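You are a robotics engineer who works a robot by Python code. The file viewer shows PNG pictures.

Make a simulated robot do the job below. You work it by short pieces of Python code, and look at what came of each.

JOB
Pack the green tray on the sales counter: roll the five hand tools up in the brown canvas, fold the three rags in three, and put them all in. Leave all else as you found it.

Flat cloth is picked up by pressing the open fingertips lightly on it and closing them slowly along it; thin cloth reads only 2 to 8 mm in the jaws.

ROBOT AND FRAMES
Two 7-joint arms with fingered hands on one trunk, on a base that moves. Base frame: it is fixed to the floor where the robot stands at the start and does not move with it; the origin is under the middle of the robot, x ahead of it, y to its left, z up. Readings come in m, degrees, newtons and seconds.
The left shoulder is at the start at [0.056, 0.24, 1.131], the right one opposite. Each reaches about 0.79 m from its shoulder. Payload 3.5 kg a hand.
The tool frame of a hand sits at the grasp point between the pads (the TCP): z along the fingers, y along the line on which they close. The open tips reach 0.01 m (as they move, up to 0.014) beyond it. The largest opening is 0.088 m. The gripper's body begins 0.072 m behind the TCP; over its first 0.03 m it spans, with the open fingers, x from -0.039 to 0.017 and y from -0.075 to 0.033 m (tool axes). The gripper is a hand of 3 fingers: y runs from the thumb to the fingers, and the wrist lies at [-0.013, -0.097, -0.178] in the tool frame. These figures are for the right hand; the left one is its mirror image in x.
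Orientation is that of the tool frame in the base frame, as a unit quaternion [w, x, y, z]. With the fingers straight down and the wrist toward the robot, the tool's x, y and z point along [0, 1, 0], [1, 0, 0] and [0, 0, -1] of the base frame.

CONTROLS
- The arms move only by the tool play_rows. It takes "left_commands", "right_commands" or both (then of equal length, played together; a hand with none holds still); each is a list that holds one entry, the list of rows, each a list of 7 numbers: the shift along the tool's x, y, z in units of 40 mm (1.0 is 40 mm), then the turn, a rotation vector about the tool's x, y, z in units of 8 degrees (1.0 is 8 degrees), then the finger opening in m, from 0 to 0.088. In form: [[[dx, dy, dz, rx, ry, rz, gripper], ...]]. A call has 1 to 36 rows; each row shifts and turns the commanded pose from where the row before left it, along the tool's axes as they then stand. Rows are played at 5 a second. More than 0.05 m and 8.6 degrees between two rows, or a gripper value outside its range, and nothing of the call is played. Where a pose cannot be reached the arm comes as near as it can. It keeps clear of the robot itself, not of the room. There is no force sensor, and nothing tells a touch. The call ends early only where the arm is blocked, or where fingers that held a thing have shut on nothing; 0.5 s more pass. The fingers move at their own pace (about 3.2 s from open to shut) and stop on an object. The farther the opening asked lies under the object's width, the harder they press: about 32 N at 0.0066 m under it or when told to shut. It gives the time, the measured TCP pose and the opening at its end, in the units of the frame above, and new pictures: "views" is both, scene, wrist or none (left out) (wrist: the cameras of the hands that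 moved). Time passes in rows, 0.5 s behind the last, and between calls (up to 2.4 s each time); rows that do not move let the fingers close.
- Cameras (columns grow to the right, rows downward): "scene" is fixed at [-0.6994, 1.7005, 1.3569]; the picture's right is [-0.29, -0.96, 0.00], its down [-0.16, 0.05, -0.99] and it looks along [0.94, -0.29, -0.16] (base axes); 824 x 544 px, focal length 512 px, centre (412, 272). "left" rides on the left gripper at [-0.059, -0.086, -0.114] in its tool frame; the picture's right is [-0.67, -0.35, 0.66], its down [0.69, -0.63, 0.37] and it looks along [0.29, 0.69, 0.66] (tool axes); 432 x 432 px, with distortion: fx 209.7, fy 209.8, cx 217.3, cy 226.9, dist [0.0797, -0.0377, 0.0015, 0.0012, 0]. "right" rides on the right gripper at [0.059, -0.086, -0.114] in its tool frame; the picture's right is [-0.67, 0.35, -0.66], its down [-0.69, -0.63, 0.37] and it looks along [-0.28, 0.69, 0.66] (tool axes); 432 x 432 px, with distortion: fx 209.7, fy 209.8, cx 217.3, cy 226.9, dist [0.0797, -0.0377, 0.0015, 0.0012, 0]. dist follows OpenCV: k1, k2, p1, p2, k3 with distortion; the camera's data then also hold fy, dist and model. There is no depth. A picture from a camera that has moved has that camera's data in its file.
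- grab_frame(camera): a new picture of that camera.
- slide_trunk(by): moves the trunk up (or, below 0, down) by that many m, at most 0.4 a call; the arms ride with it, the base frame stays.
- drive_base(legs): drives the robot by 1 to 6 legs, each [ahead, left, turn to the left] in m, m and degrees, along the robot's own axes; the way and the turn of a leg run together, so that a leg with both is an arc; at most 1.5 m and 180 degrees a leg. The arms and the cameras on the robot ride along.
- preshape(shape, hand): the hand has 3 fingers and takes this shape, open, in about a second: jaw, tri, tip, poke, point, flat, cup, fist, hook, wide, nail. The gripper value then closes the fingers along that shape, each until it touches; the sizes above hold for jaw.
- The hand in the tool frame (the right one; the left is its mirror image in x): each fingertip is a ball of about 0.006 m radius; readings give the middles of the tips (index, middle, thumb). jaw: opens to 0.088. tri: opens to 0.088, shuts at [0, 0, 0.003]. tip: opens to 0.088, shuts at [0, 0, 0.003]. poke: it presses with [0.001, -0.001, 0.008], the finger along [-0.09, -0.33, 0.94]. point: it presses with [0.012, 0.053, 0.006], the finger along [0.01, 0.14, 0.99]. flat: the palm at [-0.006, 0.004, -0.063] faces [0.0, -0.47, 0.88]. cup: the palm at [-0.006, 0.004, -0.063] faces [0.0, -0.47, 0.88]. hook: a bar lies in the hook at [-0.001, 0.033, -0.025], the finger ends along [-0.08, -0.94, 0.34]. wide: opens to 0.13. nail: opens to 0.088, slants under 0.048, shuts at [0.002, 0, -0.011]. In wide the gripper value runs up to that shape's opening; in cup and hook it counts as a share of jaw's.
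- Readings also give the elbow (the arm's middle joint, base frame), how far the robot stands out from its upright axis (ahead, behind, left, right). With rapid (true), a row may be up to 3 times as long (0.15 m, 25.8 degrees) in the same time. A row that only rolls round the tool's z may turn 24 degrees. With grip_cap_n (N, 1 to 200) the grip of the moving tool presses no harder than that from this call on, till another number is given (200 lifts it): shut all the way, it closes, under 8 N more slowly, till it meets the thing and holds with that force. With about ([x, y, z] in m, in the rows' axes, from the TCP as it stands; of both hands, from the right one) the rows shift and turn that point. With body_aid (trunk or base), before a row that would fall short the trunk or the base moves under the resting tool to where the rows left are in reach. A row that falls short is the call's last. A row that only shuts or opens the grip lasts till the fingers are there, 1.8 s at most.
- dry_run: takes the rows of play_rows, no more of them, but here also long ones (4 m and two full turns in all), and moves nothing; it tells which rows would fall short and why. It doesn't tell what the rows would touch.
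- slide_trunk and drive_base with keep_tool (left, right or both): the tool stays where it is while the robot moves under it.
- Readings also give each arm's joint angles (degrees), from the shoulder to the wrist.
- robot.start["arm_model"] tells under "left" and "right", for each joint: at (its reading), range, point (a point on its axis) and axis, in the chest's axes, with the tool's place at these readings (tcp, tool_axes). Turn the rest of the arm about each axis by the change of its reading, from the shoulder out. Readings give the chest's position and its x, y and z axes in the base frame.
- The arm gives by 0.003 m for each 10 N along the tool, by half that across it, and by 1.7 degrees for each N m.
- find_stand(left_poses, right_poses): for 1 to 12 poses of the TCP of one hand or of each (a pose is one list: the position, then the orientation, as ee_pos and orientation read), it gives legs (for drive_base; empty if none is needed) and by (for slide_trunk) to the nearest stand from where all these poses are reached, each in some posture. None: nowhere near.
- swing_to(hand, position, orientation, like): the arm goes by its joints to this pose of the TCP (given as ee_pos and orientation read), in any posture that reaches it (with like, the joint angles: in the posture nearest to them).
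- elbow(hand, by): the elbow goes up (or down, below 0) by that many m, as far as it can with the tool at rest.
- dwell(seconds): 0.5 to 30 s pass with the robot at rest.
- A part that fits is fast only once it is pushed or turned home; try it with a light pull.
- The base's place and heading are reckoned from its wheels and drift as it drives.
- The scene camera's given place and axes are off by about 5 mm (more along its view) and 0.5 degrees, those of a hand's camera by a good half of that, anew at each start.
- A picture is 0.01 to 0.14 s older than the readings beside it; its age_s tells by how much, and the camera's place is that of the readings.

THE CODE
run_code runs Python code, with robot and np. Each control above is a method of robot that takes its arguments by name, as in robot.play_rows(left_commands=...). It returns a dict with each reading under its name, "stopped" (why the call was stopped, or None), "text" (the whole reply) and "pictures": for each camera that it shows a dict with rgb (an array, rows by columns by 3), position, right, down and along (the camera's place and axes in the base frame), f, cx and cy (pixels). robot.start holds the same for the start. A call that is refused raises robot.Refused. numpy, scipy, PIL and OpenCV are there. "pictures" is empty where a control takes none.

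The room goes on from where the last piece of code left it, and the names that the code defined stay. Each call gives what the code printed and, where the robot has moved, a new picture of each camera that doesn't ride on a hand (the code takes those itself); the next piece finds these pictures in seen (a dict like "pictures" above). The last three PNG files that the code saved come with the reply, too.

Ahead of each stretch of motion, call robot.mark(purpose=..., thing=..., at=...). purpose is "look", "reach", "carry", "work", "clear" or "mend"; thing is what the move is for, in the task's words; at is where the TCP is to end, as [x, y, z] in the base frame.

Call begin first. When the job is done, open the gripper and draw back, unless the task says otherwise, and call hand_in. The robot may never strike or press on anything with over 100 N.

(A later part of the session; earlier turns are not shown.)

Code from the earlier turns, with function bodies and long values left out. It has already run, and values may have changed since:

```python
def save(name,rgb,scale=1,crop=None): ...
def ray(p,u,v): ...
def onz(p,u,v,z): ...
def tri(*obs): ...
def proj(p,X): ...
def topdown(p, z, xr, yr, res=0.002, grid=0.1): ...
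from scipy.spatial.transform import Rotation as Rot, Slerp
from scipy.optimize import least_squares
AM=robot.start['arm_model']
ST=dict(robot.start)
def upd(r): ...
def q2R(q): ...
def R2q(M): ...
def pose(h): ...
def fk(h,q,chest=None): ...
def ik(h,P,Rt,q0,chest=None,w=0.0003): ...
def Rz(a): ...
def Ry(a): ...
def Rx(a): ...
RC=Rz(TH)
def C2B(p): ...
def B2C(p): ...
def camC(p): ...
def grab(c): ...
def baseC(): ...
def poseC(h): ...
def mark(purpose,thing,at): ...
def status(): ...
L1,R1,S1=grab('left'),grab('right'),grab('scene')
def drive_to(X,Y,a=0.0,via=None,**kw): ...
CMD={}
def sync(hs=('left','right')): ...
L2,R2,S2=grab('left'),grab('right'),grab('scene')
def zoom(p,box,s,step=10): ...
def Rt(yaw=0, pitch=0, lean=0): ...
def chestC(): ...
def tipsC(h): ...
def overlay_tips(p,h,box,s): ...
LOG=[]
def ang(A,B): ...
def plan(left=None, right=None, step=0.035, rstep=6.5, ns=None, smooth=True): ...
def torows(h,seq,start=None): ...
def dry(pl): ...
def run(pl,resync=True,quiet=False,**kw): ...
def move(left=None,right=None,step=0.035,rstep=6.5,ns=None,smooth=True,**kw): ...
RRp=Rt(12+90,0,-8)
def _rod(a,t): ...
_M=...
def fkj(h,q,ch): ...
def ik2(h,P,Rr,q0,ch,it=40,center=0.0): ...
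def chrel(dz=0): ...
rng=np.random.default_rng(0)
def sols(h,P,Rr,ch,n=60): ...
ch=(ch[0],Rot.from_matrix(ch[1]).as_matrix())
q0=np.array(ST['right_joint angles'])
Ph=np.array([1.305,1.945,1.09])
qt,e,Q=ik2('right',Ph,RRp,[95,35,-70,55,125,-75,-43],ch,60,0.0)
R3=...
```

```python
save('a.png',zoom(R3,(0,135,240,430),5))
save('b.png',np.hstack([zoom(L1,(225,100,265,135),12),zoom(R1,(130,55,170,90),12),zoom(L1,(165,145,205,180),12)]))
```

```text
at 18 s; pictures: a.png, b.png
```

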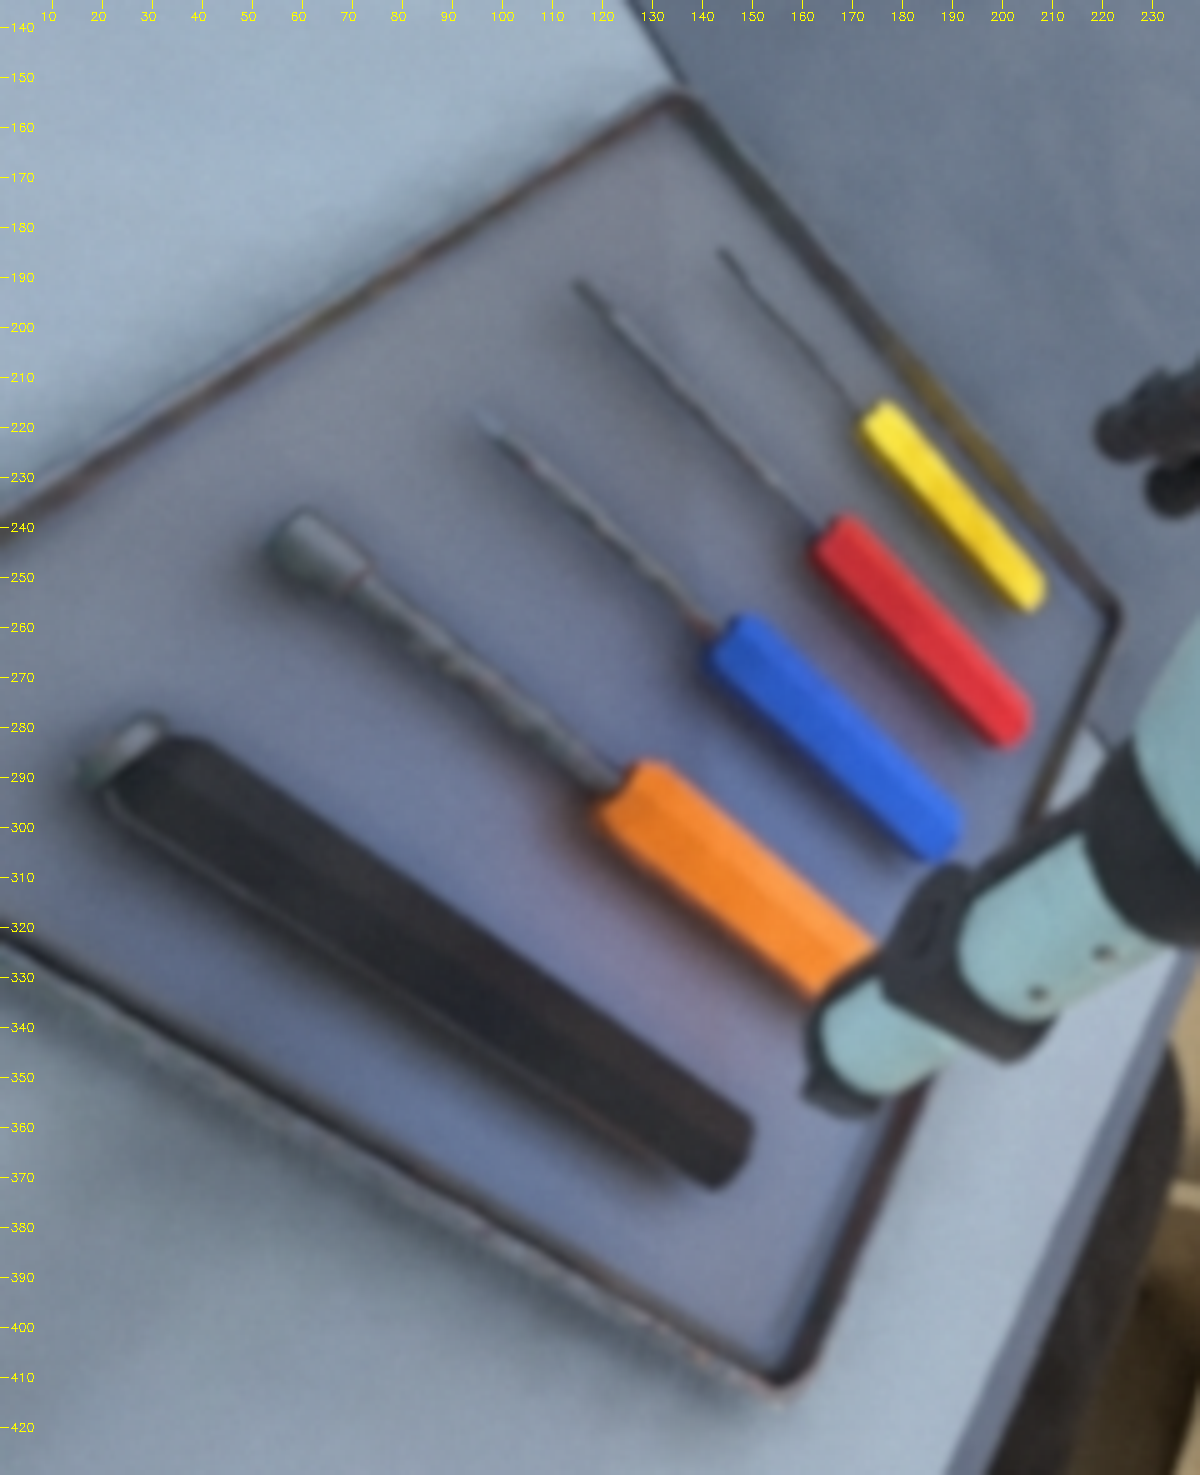

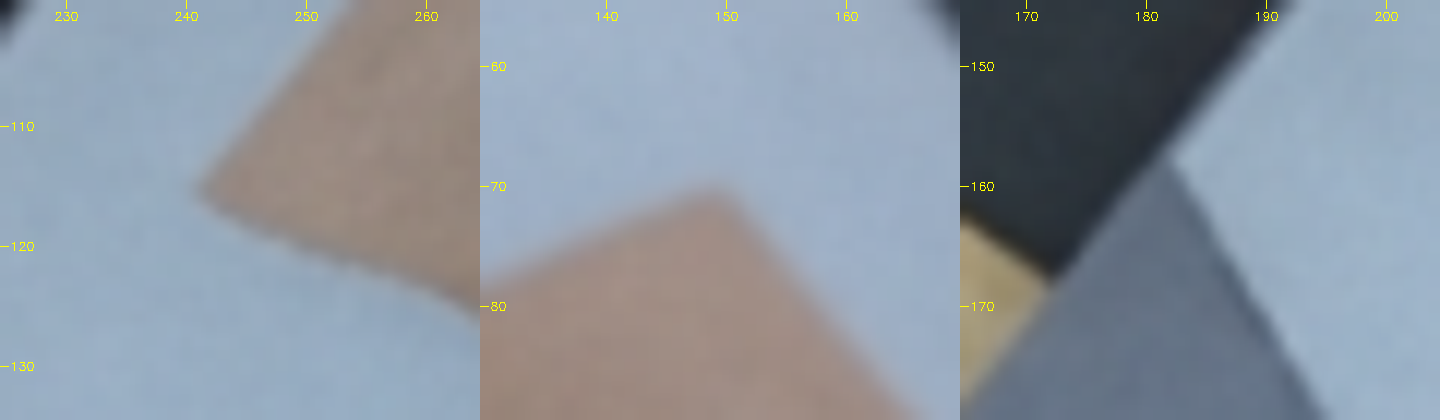

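```python
CAL={'left':np.zeros(6),'right':np.zeros(6)}
def corr(p,c):
    M=np.stack([p['right'],p['down'],p['along']],1);q=dict(p)
    q['position']=p['position']+M@c[:3];M=M@Rot.from_rotvec(c[3:]).as_matrix()
    q['right'],q['down'],q['along']=M.T;return q
RAW={'L1':('left',L1),'R1':('right',R1),'L2':('left',L2),'R2':('right',R2),'R3':('right',R3)}
OBS={'dishFL':dict(L2=(322,79.5),R2=(150.5,131),R3=(223.5,256.5)),'dishNL':dict(R2=(92.5,211),R3=(134.5,152.5)),'dishFR':dict(R2=(228,195),R3=(155.5,413.5)),
'yel':dict(L2=(408.5,58.3),R2=(139,178.5),R3=(173.3,218.3)),'red':dict(L2=(417,33.8),R2=(162,188),R3=(164.5,241.5)),'blue':dict(R2=(180,202.8),R3=(144,262.5)),
'orange':dict(R2=(196.3,214),R3=(123,293)),'osock':dict(R2=(185.7,247.5),R3=(56.5,241.5)),'btip':dict(R2=(204.3,252.5),R3=(22,284)),'rtip':dict(R2=(145,223),R3=(114.5,191)),
'bltip':dict(R2=(167,234),R3=(95,217)),'panel':dict(L2=(301.5,65.3),R2=(182.5,131)),'canv':dict(L1=(240.5,115.3),R1=(149.5,69.5))}
# fingertips in raw camera frames
def tipcam(h,p):
    M=np.stack([p['right'],p['down'],p['along']],1);return (tipsC(h)-p['position'])@M
Lnow=grab('left')
TIP={'left':(tipcam('left',Lnow)[:2],np.array([(206.3,221.3),(196,232.8)])),'right':(tipcam('right',R3)[:2],np.array([(223.8,221),(234.3,232)]))}
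ID=dict(R3);ID.update(position=np.zeros(3),right=np.eye(3)[0],down=np.eye(3)[1],along=np.eye(3)[2])
def BA(extra=None,verbose=True):
    names=list(OBS);views=list(RAW)
    X0=np.array([tri(*[(RAW[v][1],*uv) for v,uv in OBS[n].items()])[0] for n in names])
    def f(x):
        c={'left':x[:6],'right':x[6:12]};dv=x[12:12+6*len(views)].reshape(-1,6);X=x[12+6*len(views):].reshape(-1,3);res=[]
        cams={v:corr(RAW[v][1],c[RAW[v][0]]+dv[i]) for i,v in enumerate(views)}
        for n,P in zip(names,X):
            for v,uv in OBS[n].items(): res+=list((proj(cams[v],P)[0]-uv)/0.7)
        for h in c:
            res+=list(((proj(corr(ID,c[h]),TIP[h][0])-TIP[h][1])/0.8).ravel());res+=list(c[h][:3]/0.002)+list(c[h][3:]/0.004)
        res+=list((dv[:,:3]/0.0007).ravel())+list((dv[:,3:]/0.002).ravel())
        if extra: res+=extra(dict(zip(names,X)))
        return np.array(res)
    s=least_squares(f,np.r_[np.zeros(12+6*len(views)),X0.ravel()],x_scale=1e-3,loss='soft_l1')
    CAL['left'],CAL['right']=s.x[:6],s.x[6:12];X=dict(zip(names,s.x[12+6*len(views):].reshape(-1,3)))
    if verbose:
        print('cost',s.cost,len(s.fun));print({h:(c[:3]*1000).round(1).tolist()+np.degrees(c[3:]).round(2).tolist() for h,c in CAL.items()})
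        for n in names: print(n,X[n])
    return X
PX=BA()
```

```text
cost 10.926578902108737 108
{'left': [2.6, -0.1, 2.8, -0.1, 0.0, 0.05], 'right': [0.4, -1.5, 3.0, -0.12, 0.21, -0.09]}
dishFL [1.3832 2.1087 0.9649]
dishNL [1.1783 2.0602 0.9644]
dishFR [1.4305 1.901  0.9632]
yel [1.2778 2.0566 0.9633]
red [1.2966 2.0206 0.9653]
blue [1.3012 1.9799 0.9655]
orange [1.3125 1.9421 0.9644]
osock [1.236  1.9241 0.9644]
btip [1.2534 1.8877 0.9658]
rtip [1.2146 2.0002 0.9673]
bltip [1.2308 1.9646 0.9652]
panel [1.4887 2.0785 0.9502]
canv [1.3808 0.8981 0.9548]
at 18 s; pictures: none, as the robot has not moved
```

```python
def grabraw(c): return camC(robot.grab_frame(camera=c)['pictures'][c])
LASTRAW={}
def grab(c):
    p=grabraw(c);LASTRAW[c]=p
    return corr(p,CAL[c]) if c in CAL else p
def dirv(a): return np.array([np.cos(np.radians(a)),np.sin(np.radians(a)),0])
Go=PX['orange']+0.024*dirv(13.2);Gr=PX['red']+0.024*dirv(14)
RRp=Rt(13.2+90,0,-6);RLp=Rt(14-90,0,0)
mark('reach','orange hand tool',[Go[0],Go[1],0.99])
pl=plan(right=[([Go[0]-0.003,Go[1],0.995],RRp,0.034)],left=[([1.28,2.19,1.08],RLp,0.034)],ns=[12])
dry(pl);run(pl)
print(ST['right_fingertips'],tipsC('right'))
R4=grab('right');R4raw=LASTRAW['right'];L4=grab('left');L4raw=LASTRAW['left']
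save('c.png',np.hstack([L4['rgb'],R4['rgb']]),2)
save('a.png',np.hstack([topdown(p,0.9645,(1.15,1.5),(1.8,2.15),0.0005,0.05) for p in(L4,R4)]))
```

```text
dry 12 rows: every row is in reach
left fingertips at the last pose, as now bent (base frame): [[1.037, 2.271, 1.08], [1.05, 2.275, 1.079], [1.007, 2.365, 1.081]]
right fingertips at the last pose, as now bent (base frame): [[1.084, 2.13, 0.992], [1.097, 2.135, 0.993], [1.122, 2.038, 0.993]]
left [1.2783 2.1884 1.0822] err mm [-1.7 -1.6  2.2] deg 0.3 gap 0.0321 q [  74.   50.  -20.   75.  134. -122.    4.] elb [1.04 2.37 1.11]
right [1.3332 1.9476 0.994 ] err mm [ 0.3 -0.1 -1. ] deg 0.4 gap 0.0339 q [  96.   23.  -57.   33.  141. -100.  -48.] elb [1.08 1.75 1.15]
[[0.0056, 0.0234, 0.0037], [-0.0088, 0.0228, 0.0029], [-0.0001, -0.0239, 0.0021]] [[1.3228 1.9692 0.9898]
 [1.3368 1.9718 0.992 ]
 [1.339  1.9244 0.9918]]
at 22 s; pictures: scene, c.png, a.png
```

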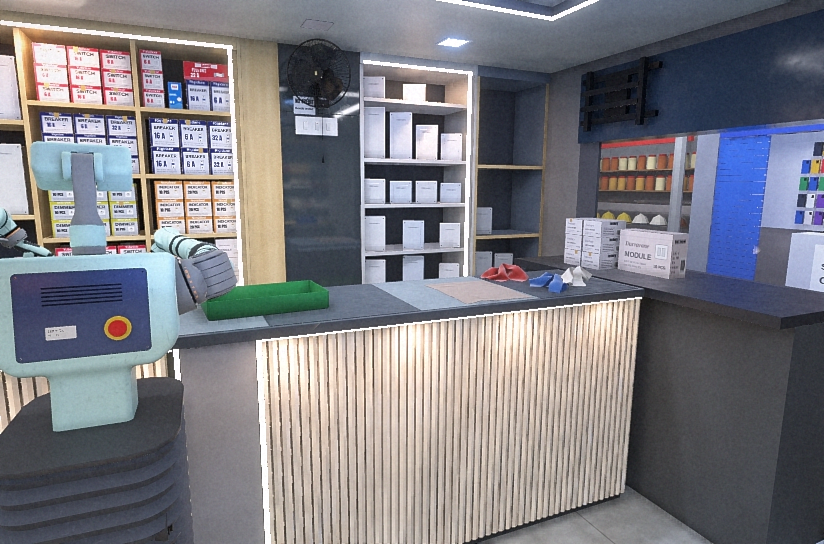

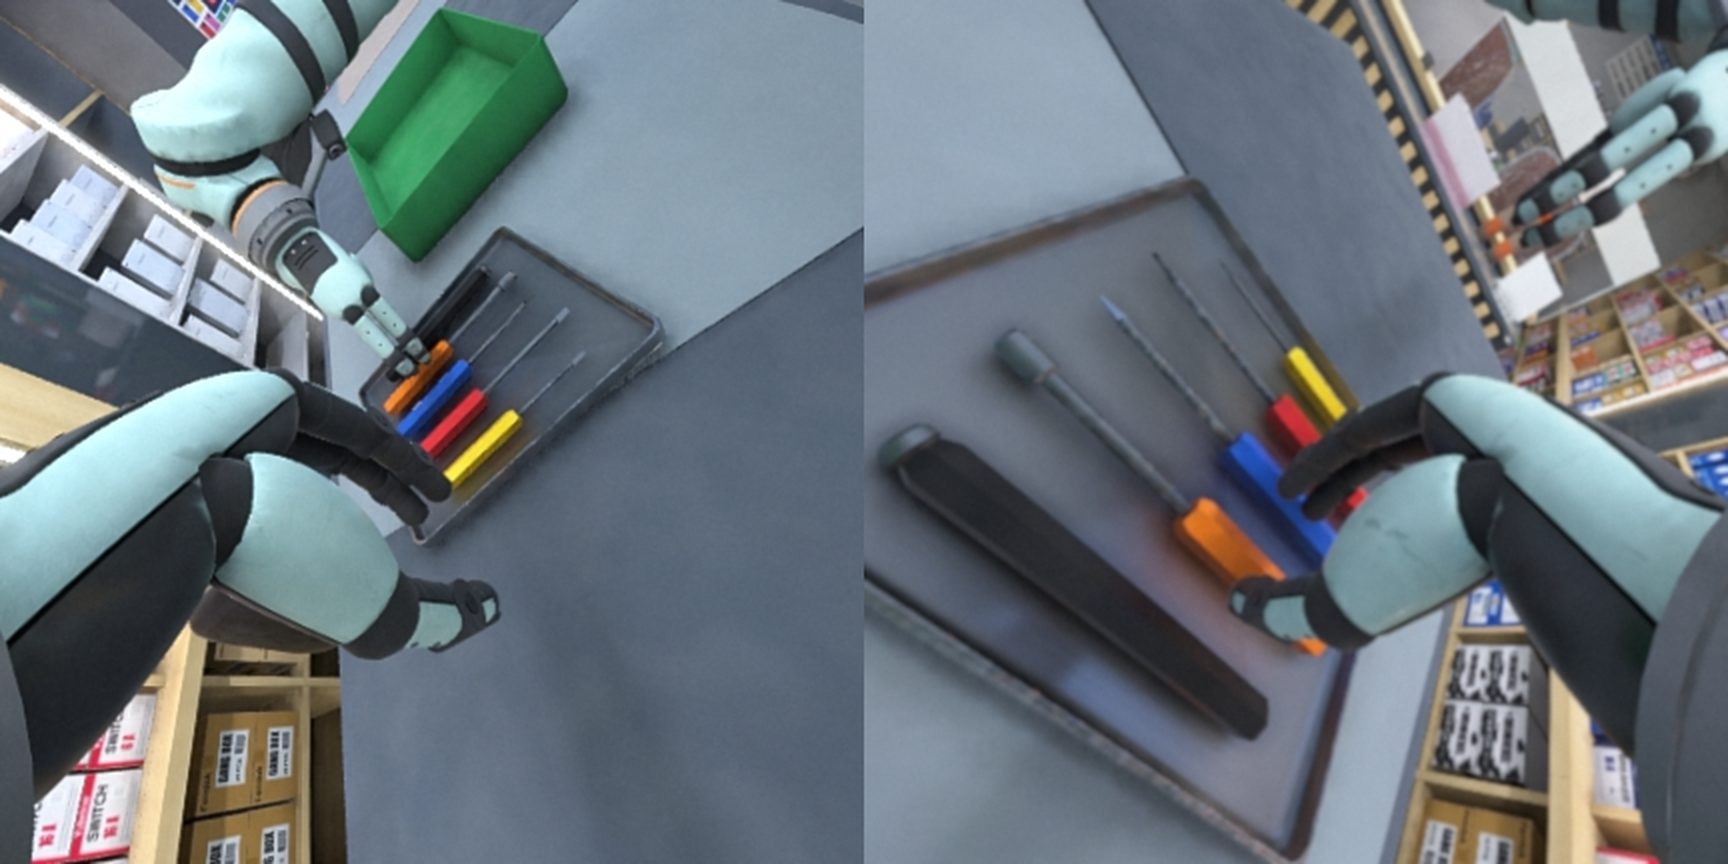

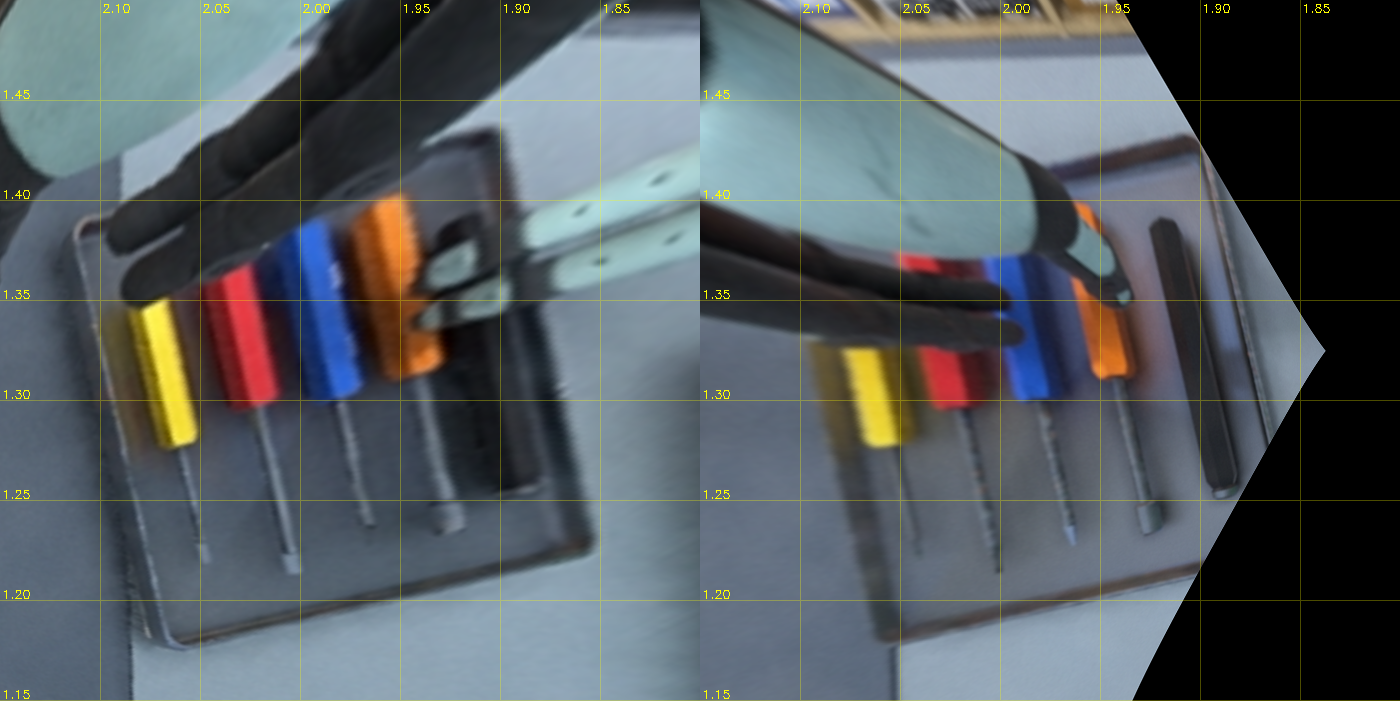

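```python
mark('reach','orange hand tool',[Go[0],Go[1],0.965])
move(right=[([Go[0],Go[1]+0.0005,0.965],RRp,0.034)],ns=[3])
move(right=[(None,None,0.0)],ns=[2],grip_cap_n=15,resync=False)
print(ST['right_fingertips'],ST['text'] if 'text' in ST else '')
R5=grab('right');L5=grab('left')
save('c.png',np.hstack([L5['rgb'],R5['rgb']]),2)
```

```text
right [1.3357 1.9483 0.9696] err mm [-0.2  0.2  4.6] deg 0.5 gap 0.0342 q [ 94.  21. -56.  30. 139. -98. -51.] elb [1.08 1.75 1.14]
right [1.3355 1.9478 0.9655] err mm [-0.3 -0.5 -4.1] deg 0.6 gap 0.0111 q [ 94.  22. -57.  32. 139. -97. -51.] elb [1.08 1.75 1.13]
[[0.0051, 0.0105, 0.0032], [-0.0088, 0.0112, 0.0034], [-0.0016, -0.0147, 0.0024]] time_s: 0.0
left_ee_pos: [0.4011, 0.3929, 1.1304]
left_orientation: [0.001, 0.706, 0.708, 0.0]
left_finger_gap: 0.0876
left_shape: jaw
left_fingertips: [[-0.0049, 0.0491, 0.0013], [0.0089, 0.0496, 0.0032], [0.0005, -0.0513, 0.001]]
left_joint angles: [0.5, 95.7, 42.3, 119.8, 123.7, -102.8, 65.9]
left_elbow: [0.085, 0.538, 1.176]
right_ee_pos: [0.405, -0.0089, 1.1411]
right_orientation: [0.0, 0.707, 0.707, 0.0]
right_finger_gap: 0.0876
right_shape: jaw
right_fingertips: [[0.0051, 0.0494, 0.0017], [-0.0092, 0.0502, 0.003], [-0.0009, -0.0501, 0.0007]]
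right_joint angles: [132.8, 50.2, -81.5, 118.9, -121.5, 102.8, -114.0]
right_elbow: [0.3, -0.31, 1.346]
trunk travel left (down, up): [-0.213, 0.241]
robot x, y, heading: [-0.0008, 0.0023, 0.1]
stands out: [0.47, 0.23, 0.61, 0.36]
chest position: [0.0192, 0.0016, 1.1359]
chest axes: [[0.9877, -0.0002, -0.1562], [0.0, 1.0, -0.0014], [0.1562, 0.0014, 0.9877]]
at 25 s; pictures: scene, c.png
```

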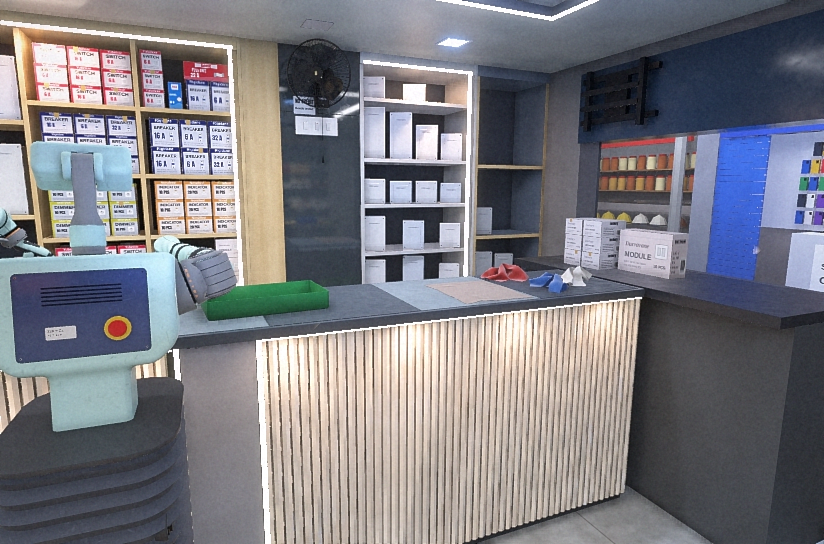

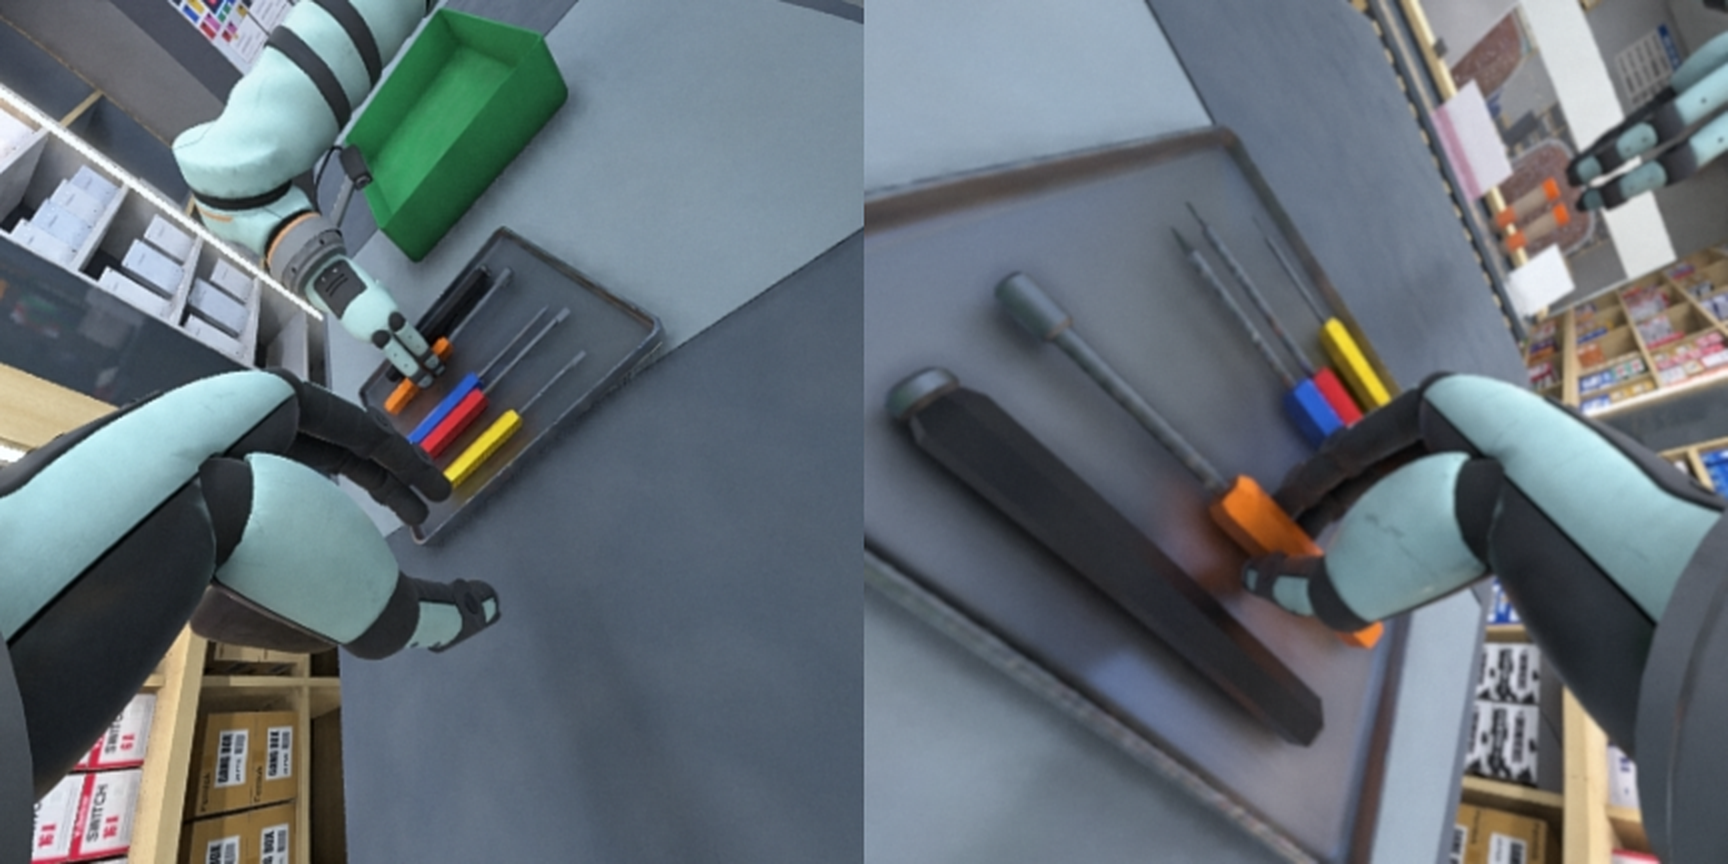

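```python
del ST['text']
sync(['right'])
def run(pl,resync=True,quiet=False,**kw):
    n=len(next(iter(pl.values())))
    for a in range(0,n,36):
        r=upd(robot.play_rows(**{h+'_commands':[torows(h,s[a:a+36])] for h,s in pl.items()},**kw))
        for h,s in pl.items(): CMD[h]=list(s[min(a+36,n)-1])
        LOG.append({k:v for k,v in r.items() if k!='pictures'})
        if r['stopped']:
            print('STOPPED',r['stopped'],r['text'][:400]);sync(pl.keys());break
    for h in pl:
        p,Rr=poseC(h);e=(p-CMD[h][0])*1000
        if not quiet: print(h,p,'err mm',e.round(1),'deg',round(ang(Rr,CMD[h][1]),1),'gap',ST[h+'_finger_gap'],'q',np.round(ST[h+'_joint angles']),'elb',B2C(ST[h+'_elbow']).round(2))
    return r
p0=CMD['right'][0].copy()
Gy=PX['yel']+0.022*dirv(13)
RLp=Rt(13-90,0,0)
mark('carry','orange hand tool',[1.22,1.80,1.10])
pl=plan(right=[(p0+[0,0,0.03],None,0.0),(p0+[-0.03,-0.03,0.10],Rt(85,0,-4),0.0),([1.22,1.80,1.10],Rt(0),0.0)],left=[None,None,([Gy[0],Gy[1]+0.002,1.0],RLp,0.026)],ns=[3,3,13])
dry(pl);run(pl)
R6=grab('right');L6=grab('left');L6raw=LASTRAW['left']
save('c.png',np.hstack([L6['rgb'],R6['rgb']]),2)
save('a.png',np.hstack([topdown(p,0.963,(1.15,1.5),(1.8,2.15),0.0005,0.05) for p in(L6,R6)]))
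print(tipsC('left'))
```

```text
dry 19 rows: every row is in reach
left fingertips at the last pose, as now bent (base frame): [[1.063, 2.173, 0.996], [1.076, 2.178, 0.996], [1.052, 2.218, 0.997]]
right fingertips at the last pose, as now bent (base frame): [[1.018, 1.932, 1.095], [1.021, 1.918, 1.096], [0.994, 1.923, 1.097]]
left [1.2997 2.0629 0.9997] err mm [ 0.5 -0.7 -0.3] deg 0.2 gap 0.0243 q [  72.   32.  -24.   72.  112. -109.   -1.] elb [1.06 2.29 1.06]
right [1.2184 1.8006 1.0991] err mm [-1.6  0.6 -0.9] deg 0.2 gap 0.0099 q [114.  73. -82. 115. 105. -88.  95.] elb [0.97 1.54 1.27]
[[1.2995 2.0427 0.9964]
 [1.3124 2.0464 0.9961]
 [1.2959 2.0812 0.9971]]
at 31 s; pictures: scene, c.png, a.png
```

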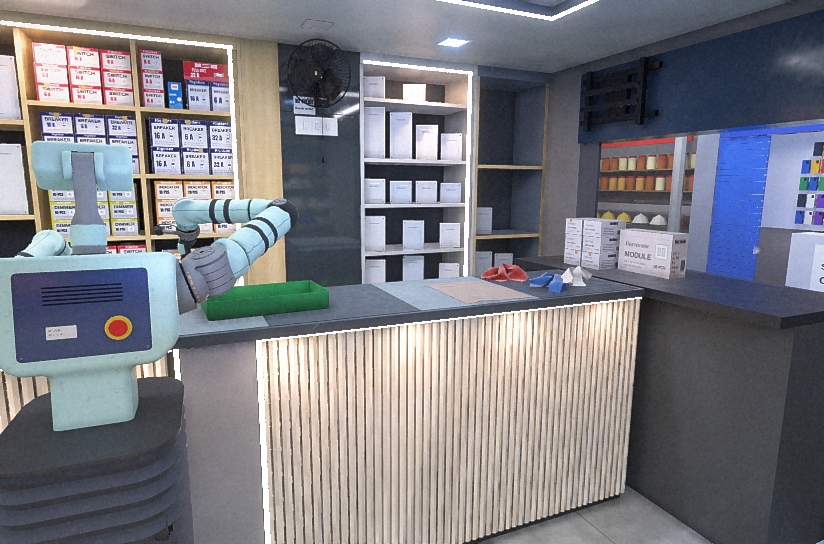

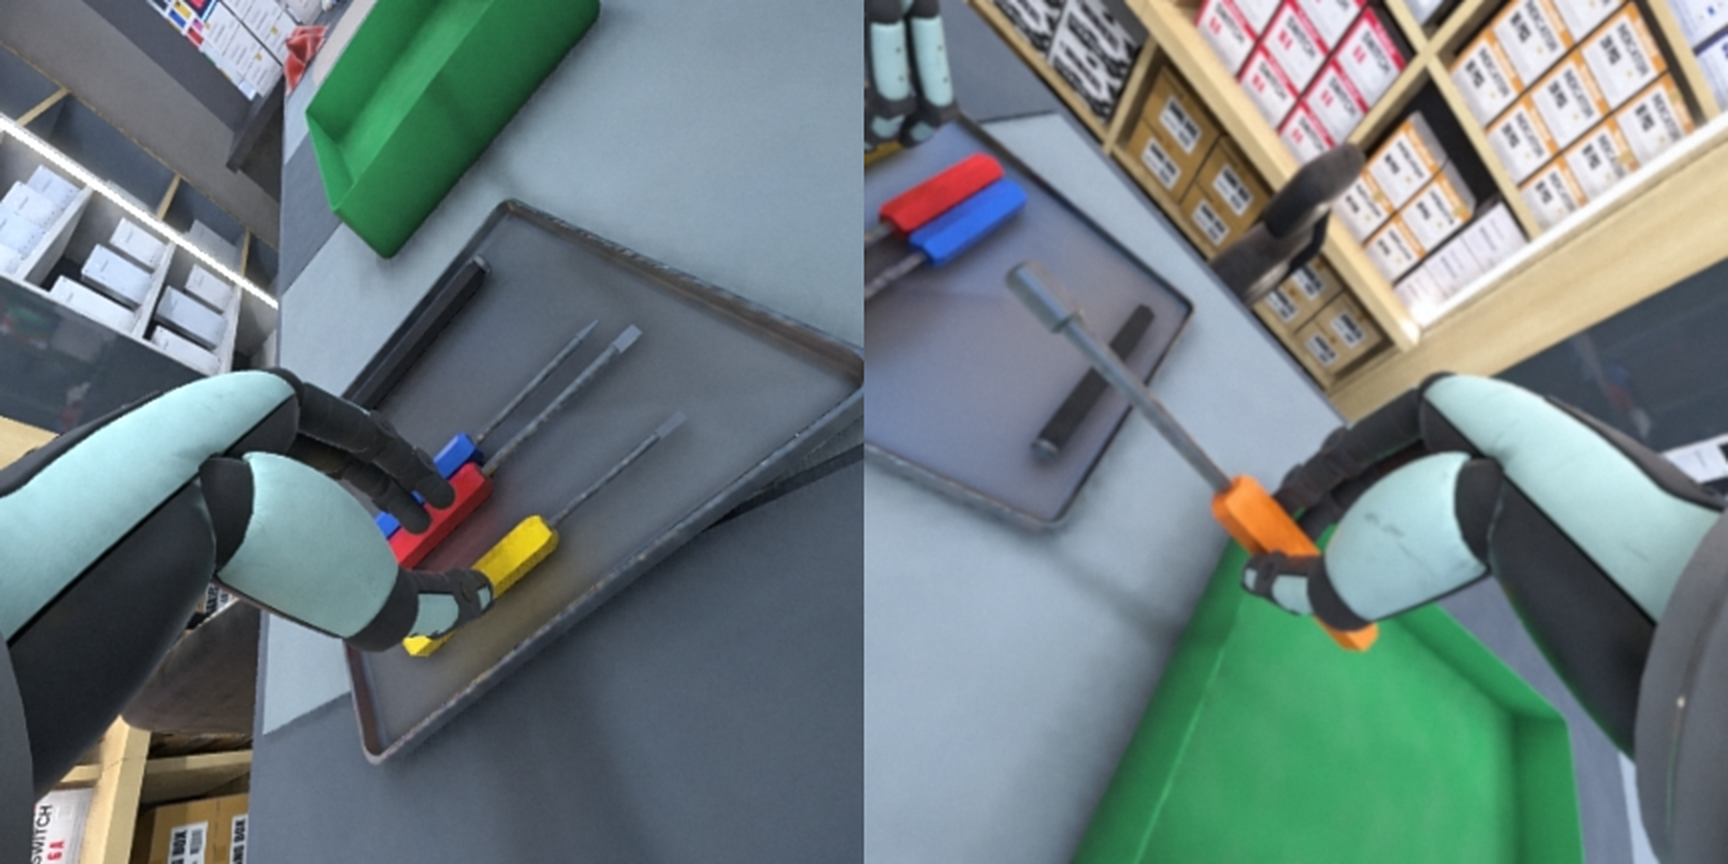

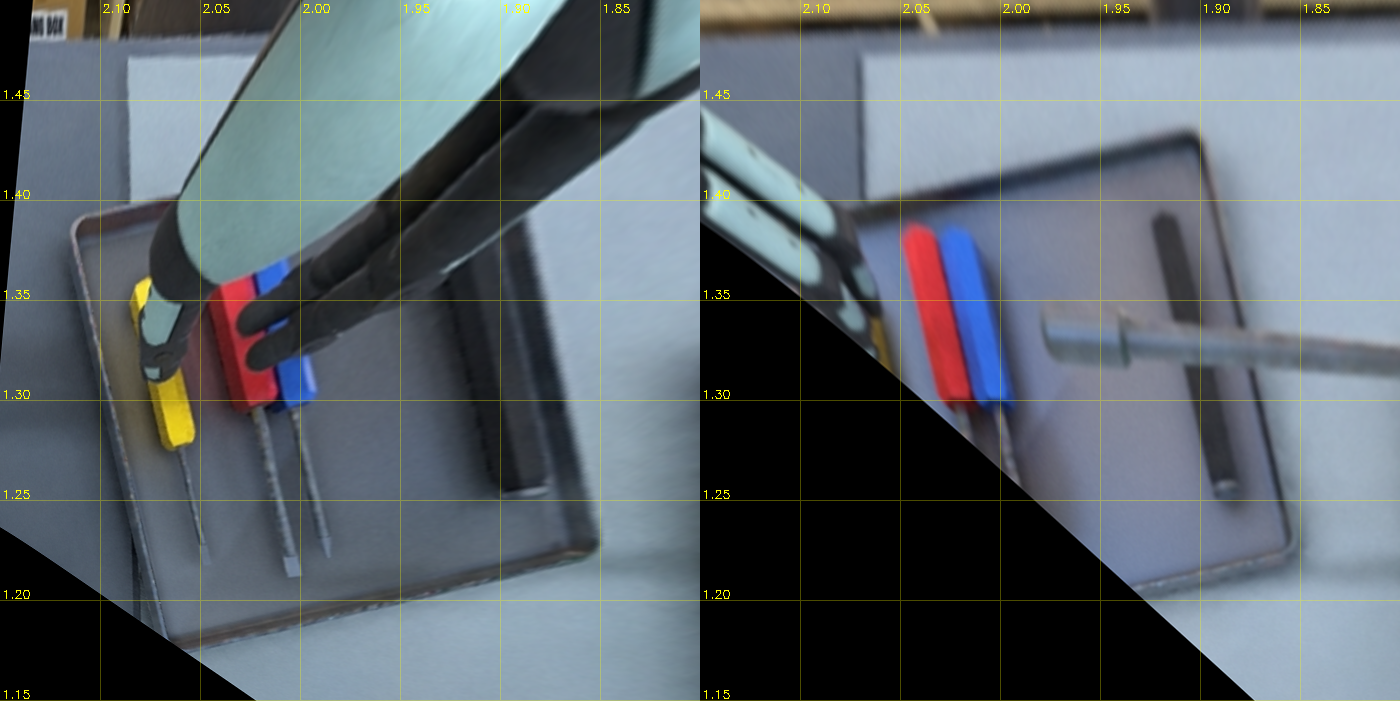

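```python
mark('reach','yellow hand tool',[Gy[0],2.0625,0.9645])
move(left=[([Gy[0],2.0628,0.980],RLp,0.022),([Gy[0],2.0628,0.9645],RLp,0.022)],ns=[2,2])
move(left=[(None,None,0.0)],ns=[1],grip_cap_n=15)
L7=grab('left')
save('c.png',L7['rgb'],2)
```

```text
left [1.2997 2.0626 0.9648] err mm [ 0.5 -0.2  0.3] deg 0.1 gap 0.0225 q [  69.   31.  -24.   72.  109. -106.   -4.] elb [1.05 2.29 1.03]
left [1.2996 2.0626 0.9648] err mm [ 0.4 -0.2  0.3] deg 0.1 gap 0.0114 q [  69.   31.  -24.   72.  109. -106.   -4.] elb [1.05 2.29 1.03]
at 34 s; pictures: scene, c.png
```

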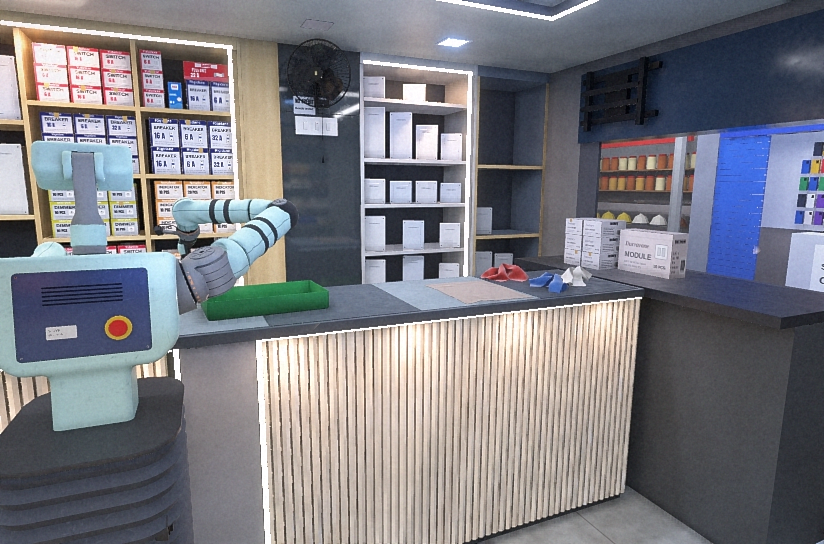

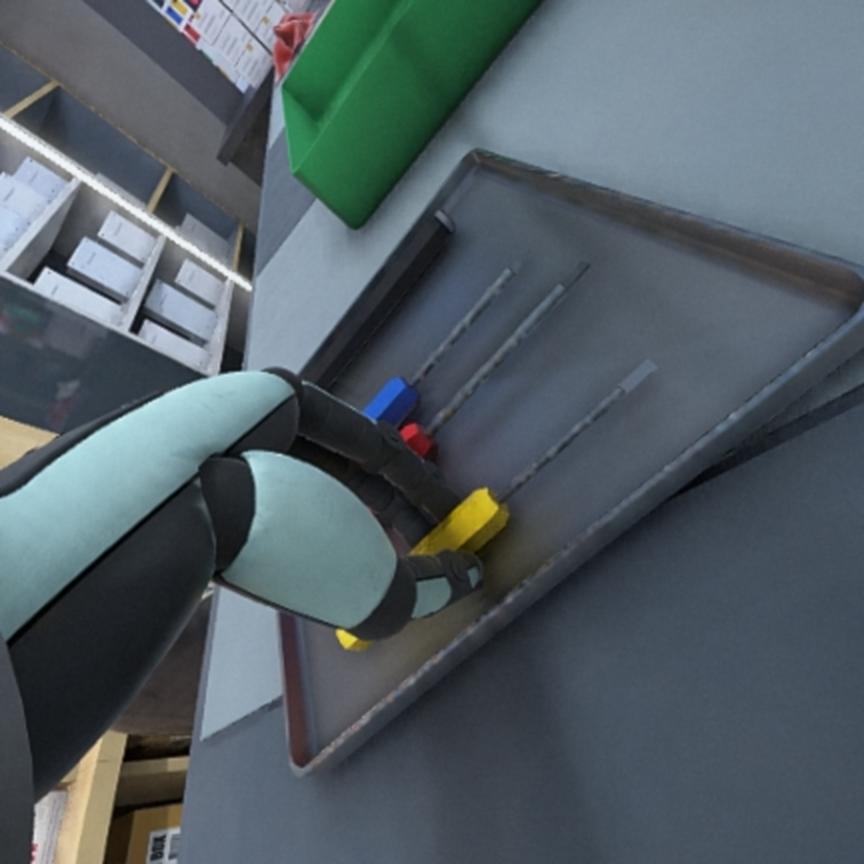

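```python
p0=CMD['left'][0].copy()
mark('carry','yellow hand tool',[1.22,2.13,1.10])
pl=plan(left=[(p0+[0,0,0.03],None,0.0),(p0+[-0.02,0.02,0.10],Rt(-60),0.0),([1.22,2.13,1.10],Rt(0),0.0)],ns=[3,3,9])
run(pl)
L8=grab('left')
save('a.png',np.hstack([topdown(p,0.963,(1.15,1.5),(1.8,2.15),0.0005,0.05) for p in(L8,grab('right'))]))
if not ST['stopped'] and ST['left_finger_gap']>0.006:
    mark('carry','yellow and orange hand tools',[1.12,0.76,1.10])
    drive_to(0.60,0.765);status()
    L9,R9=grab('left'),grab('right');L9raw,R9raw=LASTRAW['left'],LASTRAW['right']
    save('c.png',np.hstack([L9['rgb'],R9['rgb']]),2)
    save('b.png',np.hstack([topdown(p,0.953,(0.95,1.55),(0.3,1.1),0.001,0.05) for p in(L9,R9)]))
```

```text
left [1.2196 2.1298 1.1003] err mm [-0.4 -0.2  0.3] deg 0.5 gap 0.0114 q [  86.   62.  -45.  114.  108. -121.  107.] elb [1.02 2.39 1.17]
t 44.1 stopped None baseC [0.6204 0.7451 1.35  ] chest [0.641  0.7467 1.1364] trunk [-0.214, 0.241] out [0.56, 0.26, 0.49, 0.5]
  left [1.1315 0.9212 1.0997] y [1.   0.05 0.01] z [ 0.01 -0.   -1.  ] gap 0.0111 [86.6, 61.4, -45.1, 114.5, 108.3, -120.9, 107.8] elb [0.924 1.174 1.174]
  right [1.1457 0.5933 1.0987] y [ 1.    0.05 -0.  ] z [-0.  0. -1.] gap 0.0102 [113.5, 72.9, -82.5, 114.5, 105.2, -87.8, 95.0] elb [0.907 0.323 1.272]
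at 44 s; pictures: scene, a.png, c.png, b.png
```

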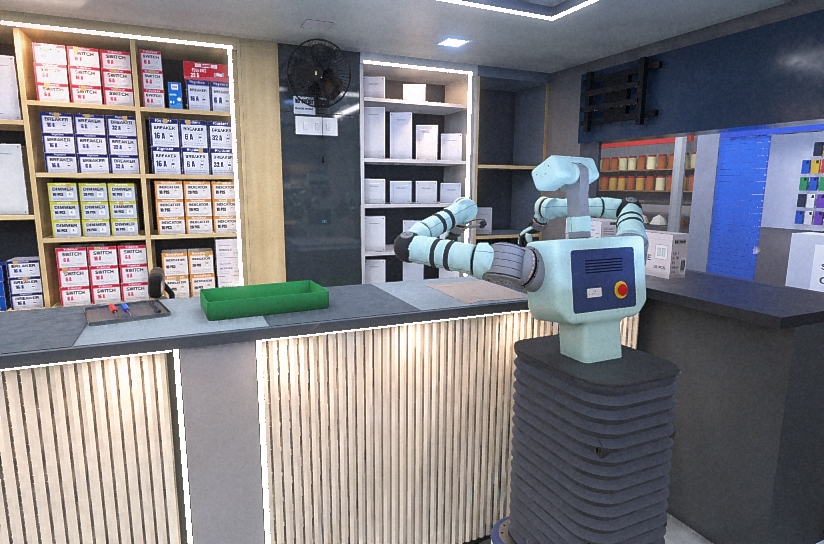

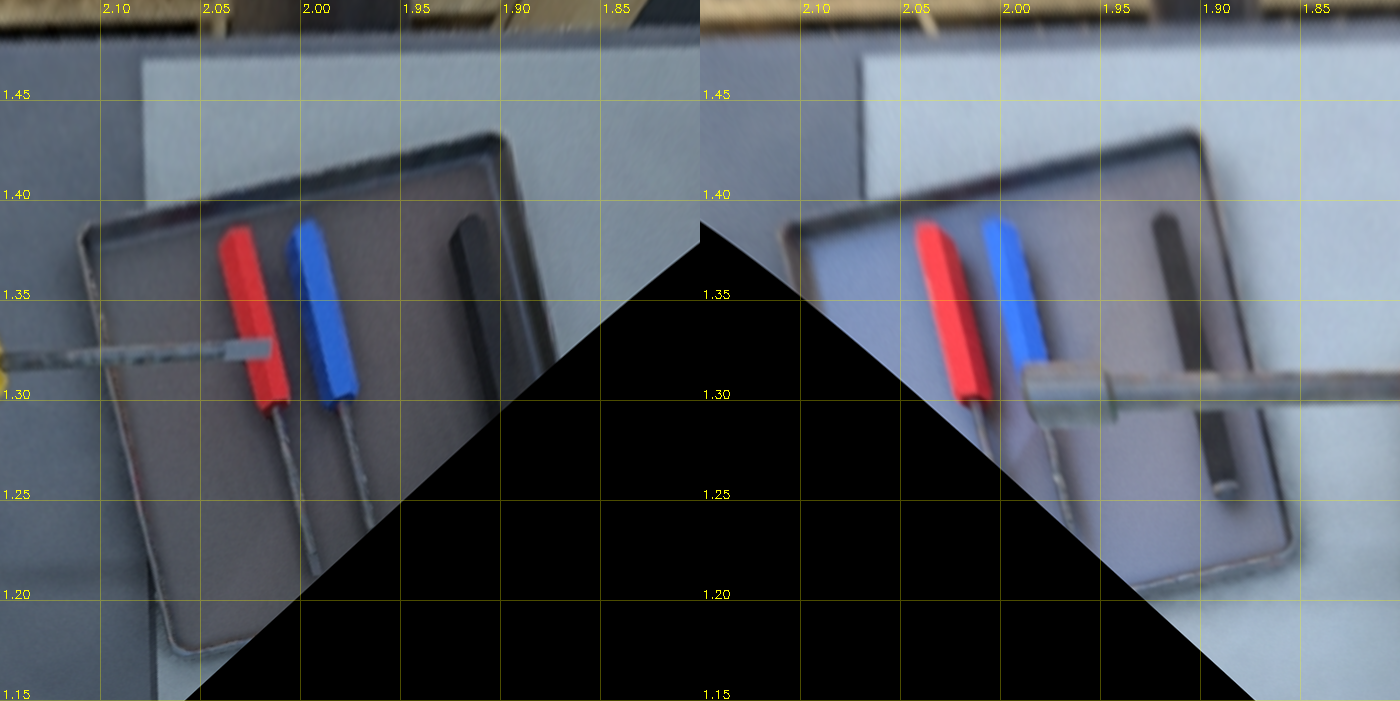

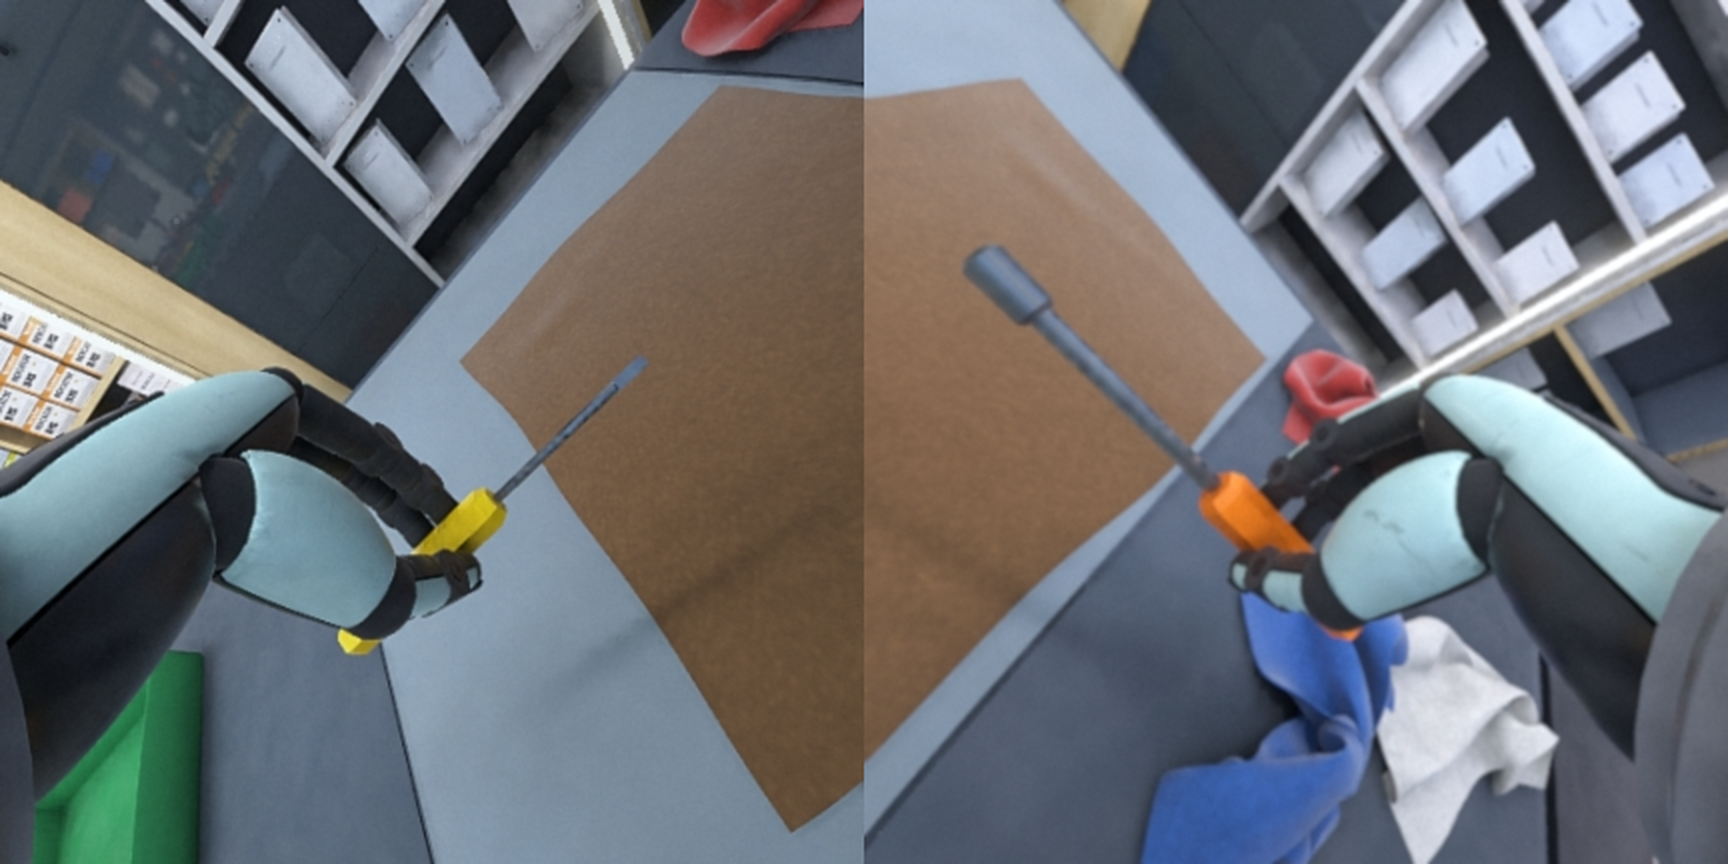

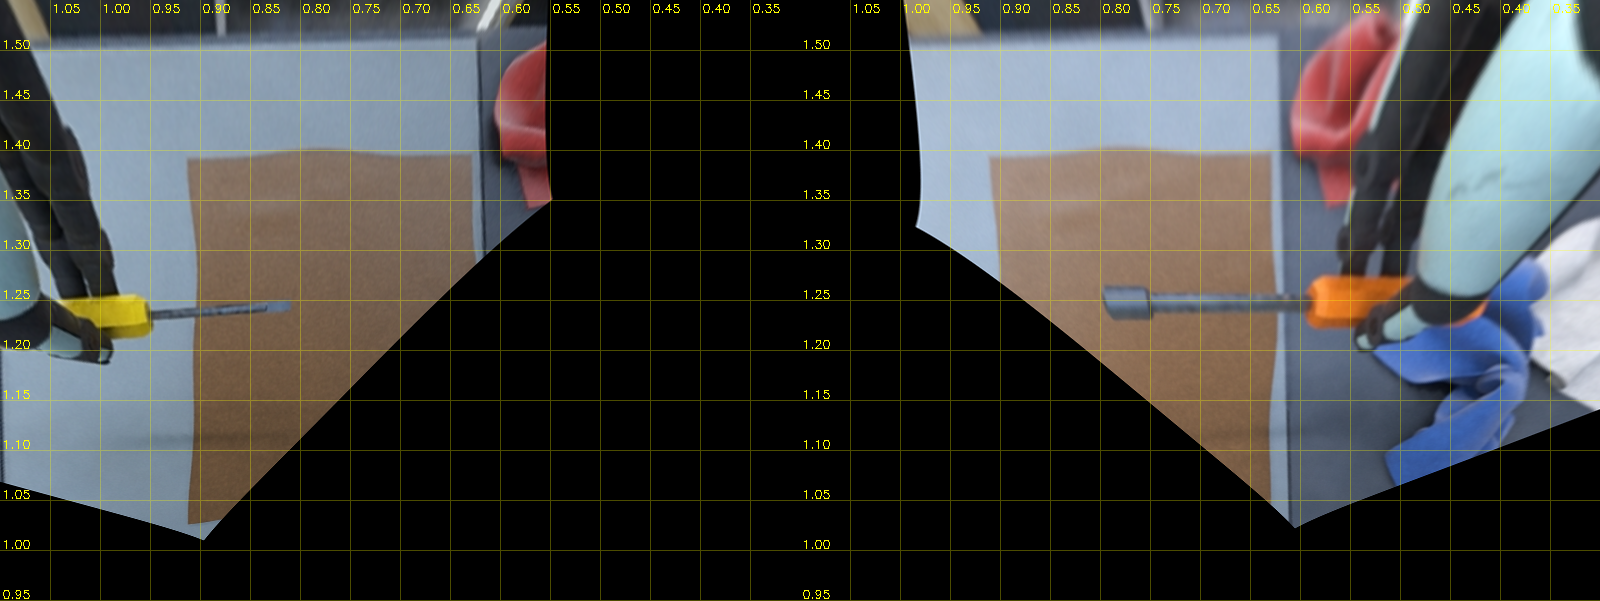

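```python
def inhand(p,h,u,v,y=0.0):
    P,Rr=poseC(h);o,d=ray(p,u,v);o=Rr.T@(o-P);d=Rr.T@d;return o+d*(y-o[1])/d[1]
for n,p,h,pts in[('orange',R9,'right',[(57,130),(173.5,244)]),('yellow',L9,'left',[(322.5,180),(248.5,248)])]:
    print(n,[inhand(p,h,*uv) for uv in pts])
print(tri((L9,229.5,180),(R9,80,39.5)),tri((L9,360,43),(R9,201,179)))
print(ST['left_fingertips'],ST['right_fingertips'])
```

```text
orange [array([ 0.1163,  0.    , -0.0016]), array([0.0289, 0.    , 0.0047])]
yellow [array([-0.0851,  0.    ,  0.0038]), array([-0.0234,  0.    ,  0.0045])]
(array([1.4003, 0.9138, 0.9477]), [0.001411262565533227, 0.0014112625655333438]) (array([1.3955, 0.6297, 0.9534]), [0.0011605107568611174, 0.0011605107568612408])
[[-0.0043, 0.0096, 0.0029], [0.0089, 0.0094, 0.0027], [0.0003, -0.0124, 0.0019]] [[0.011, 0.0079, 0.0026], [-0.0075, 0.0099, 0.0032], [0.0039, -0.0173, 0.003]]
at 44 s; pictures: none, as the robot has not moved
```

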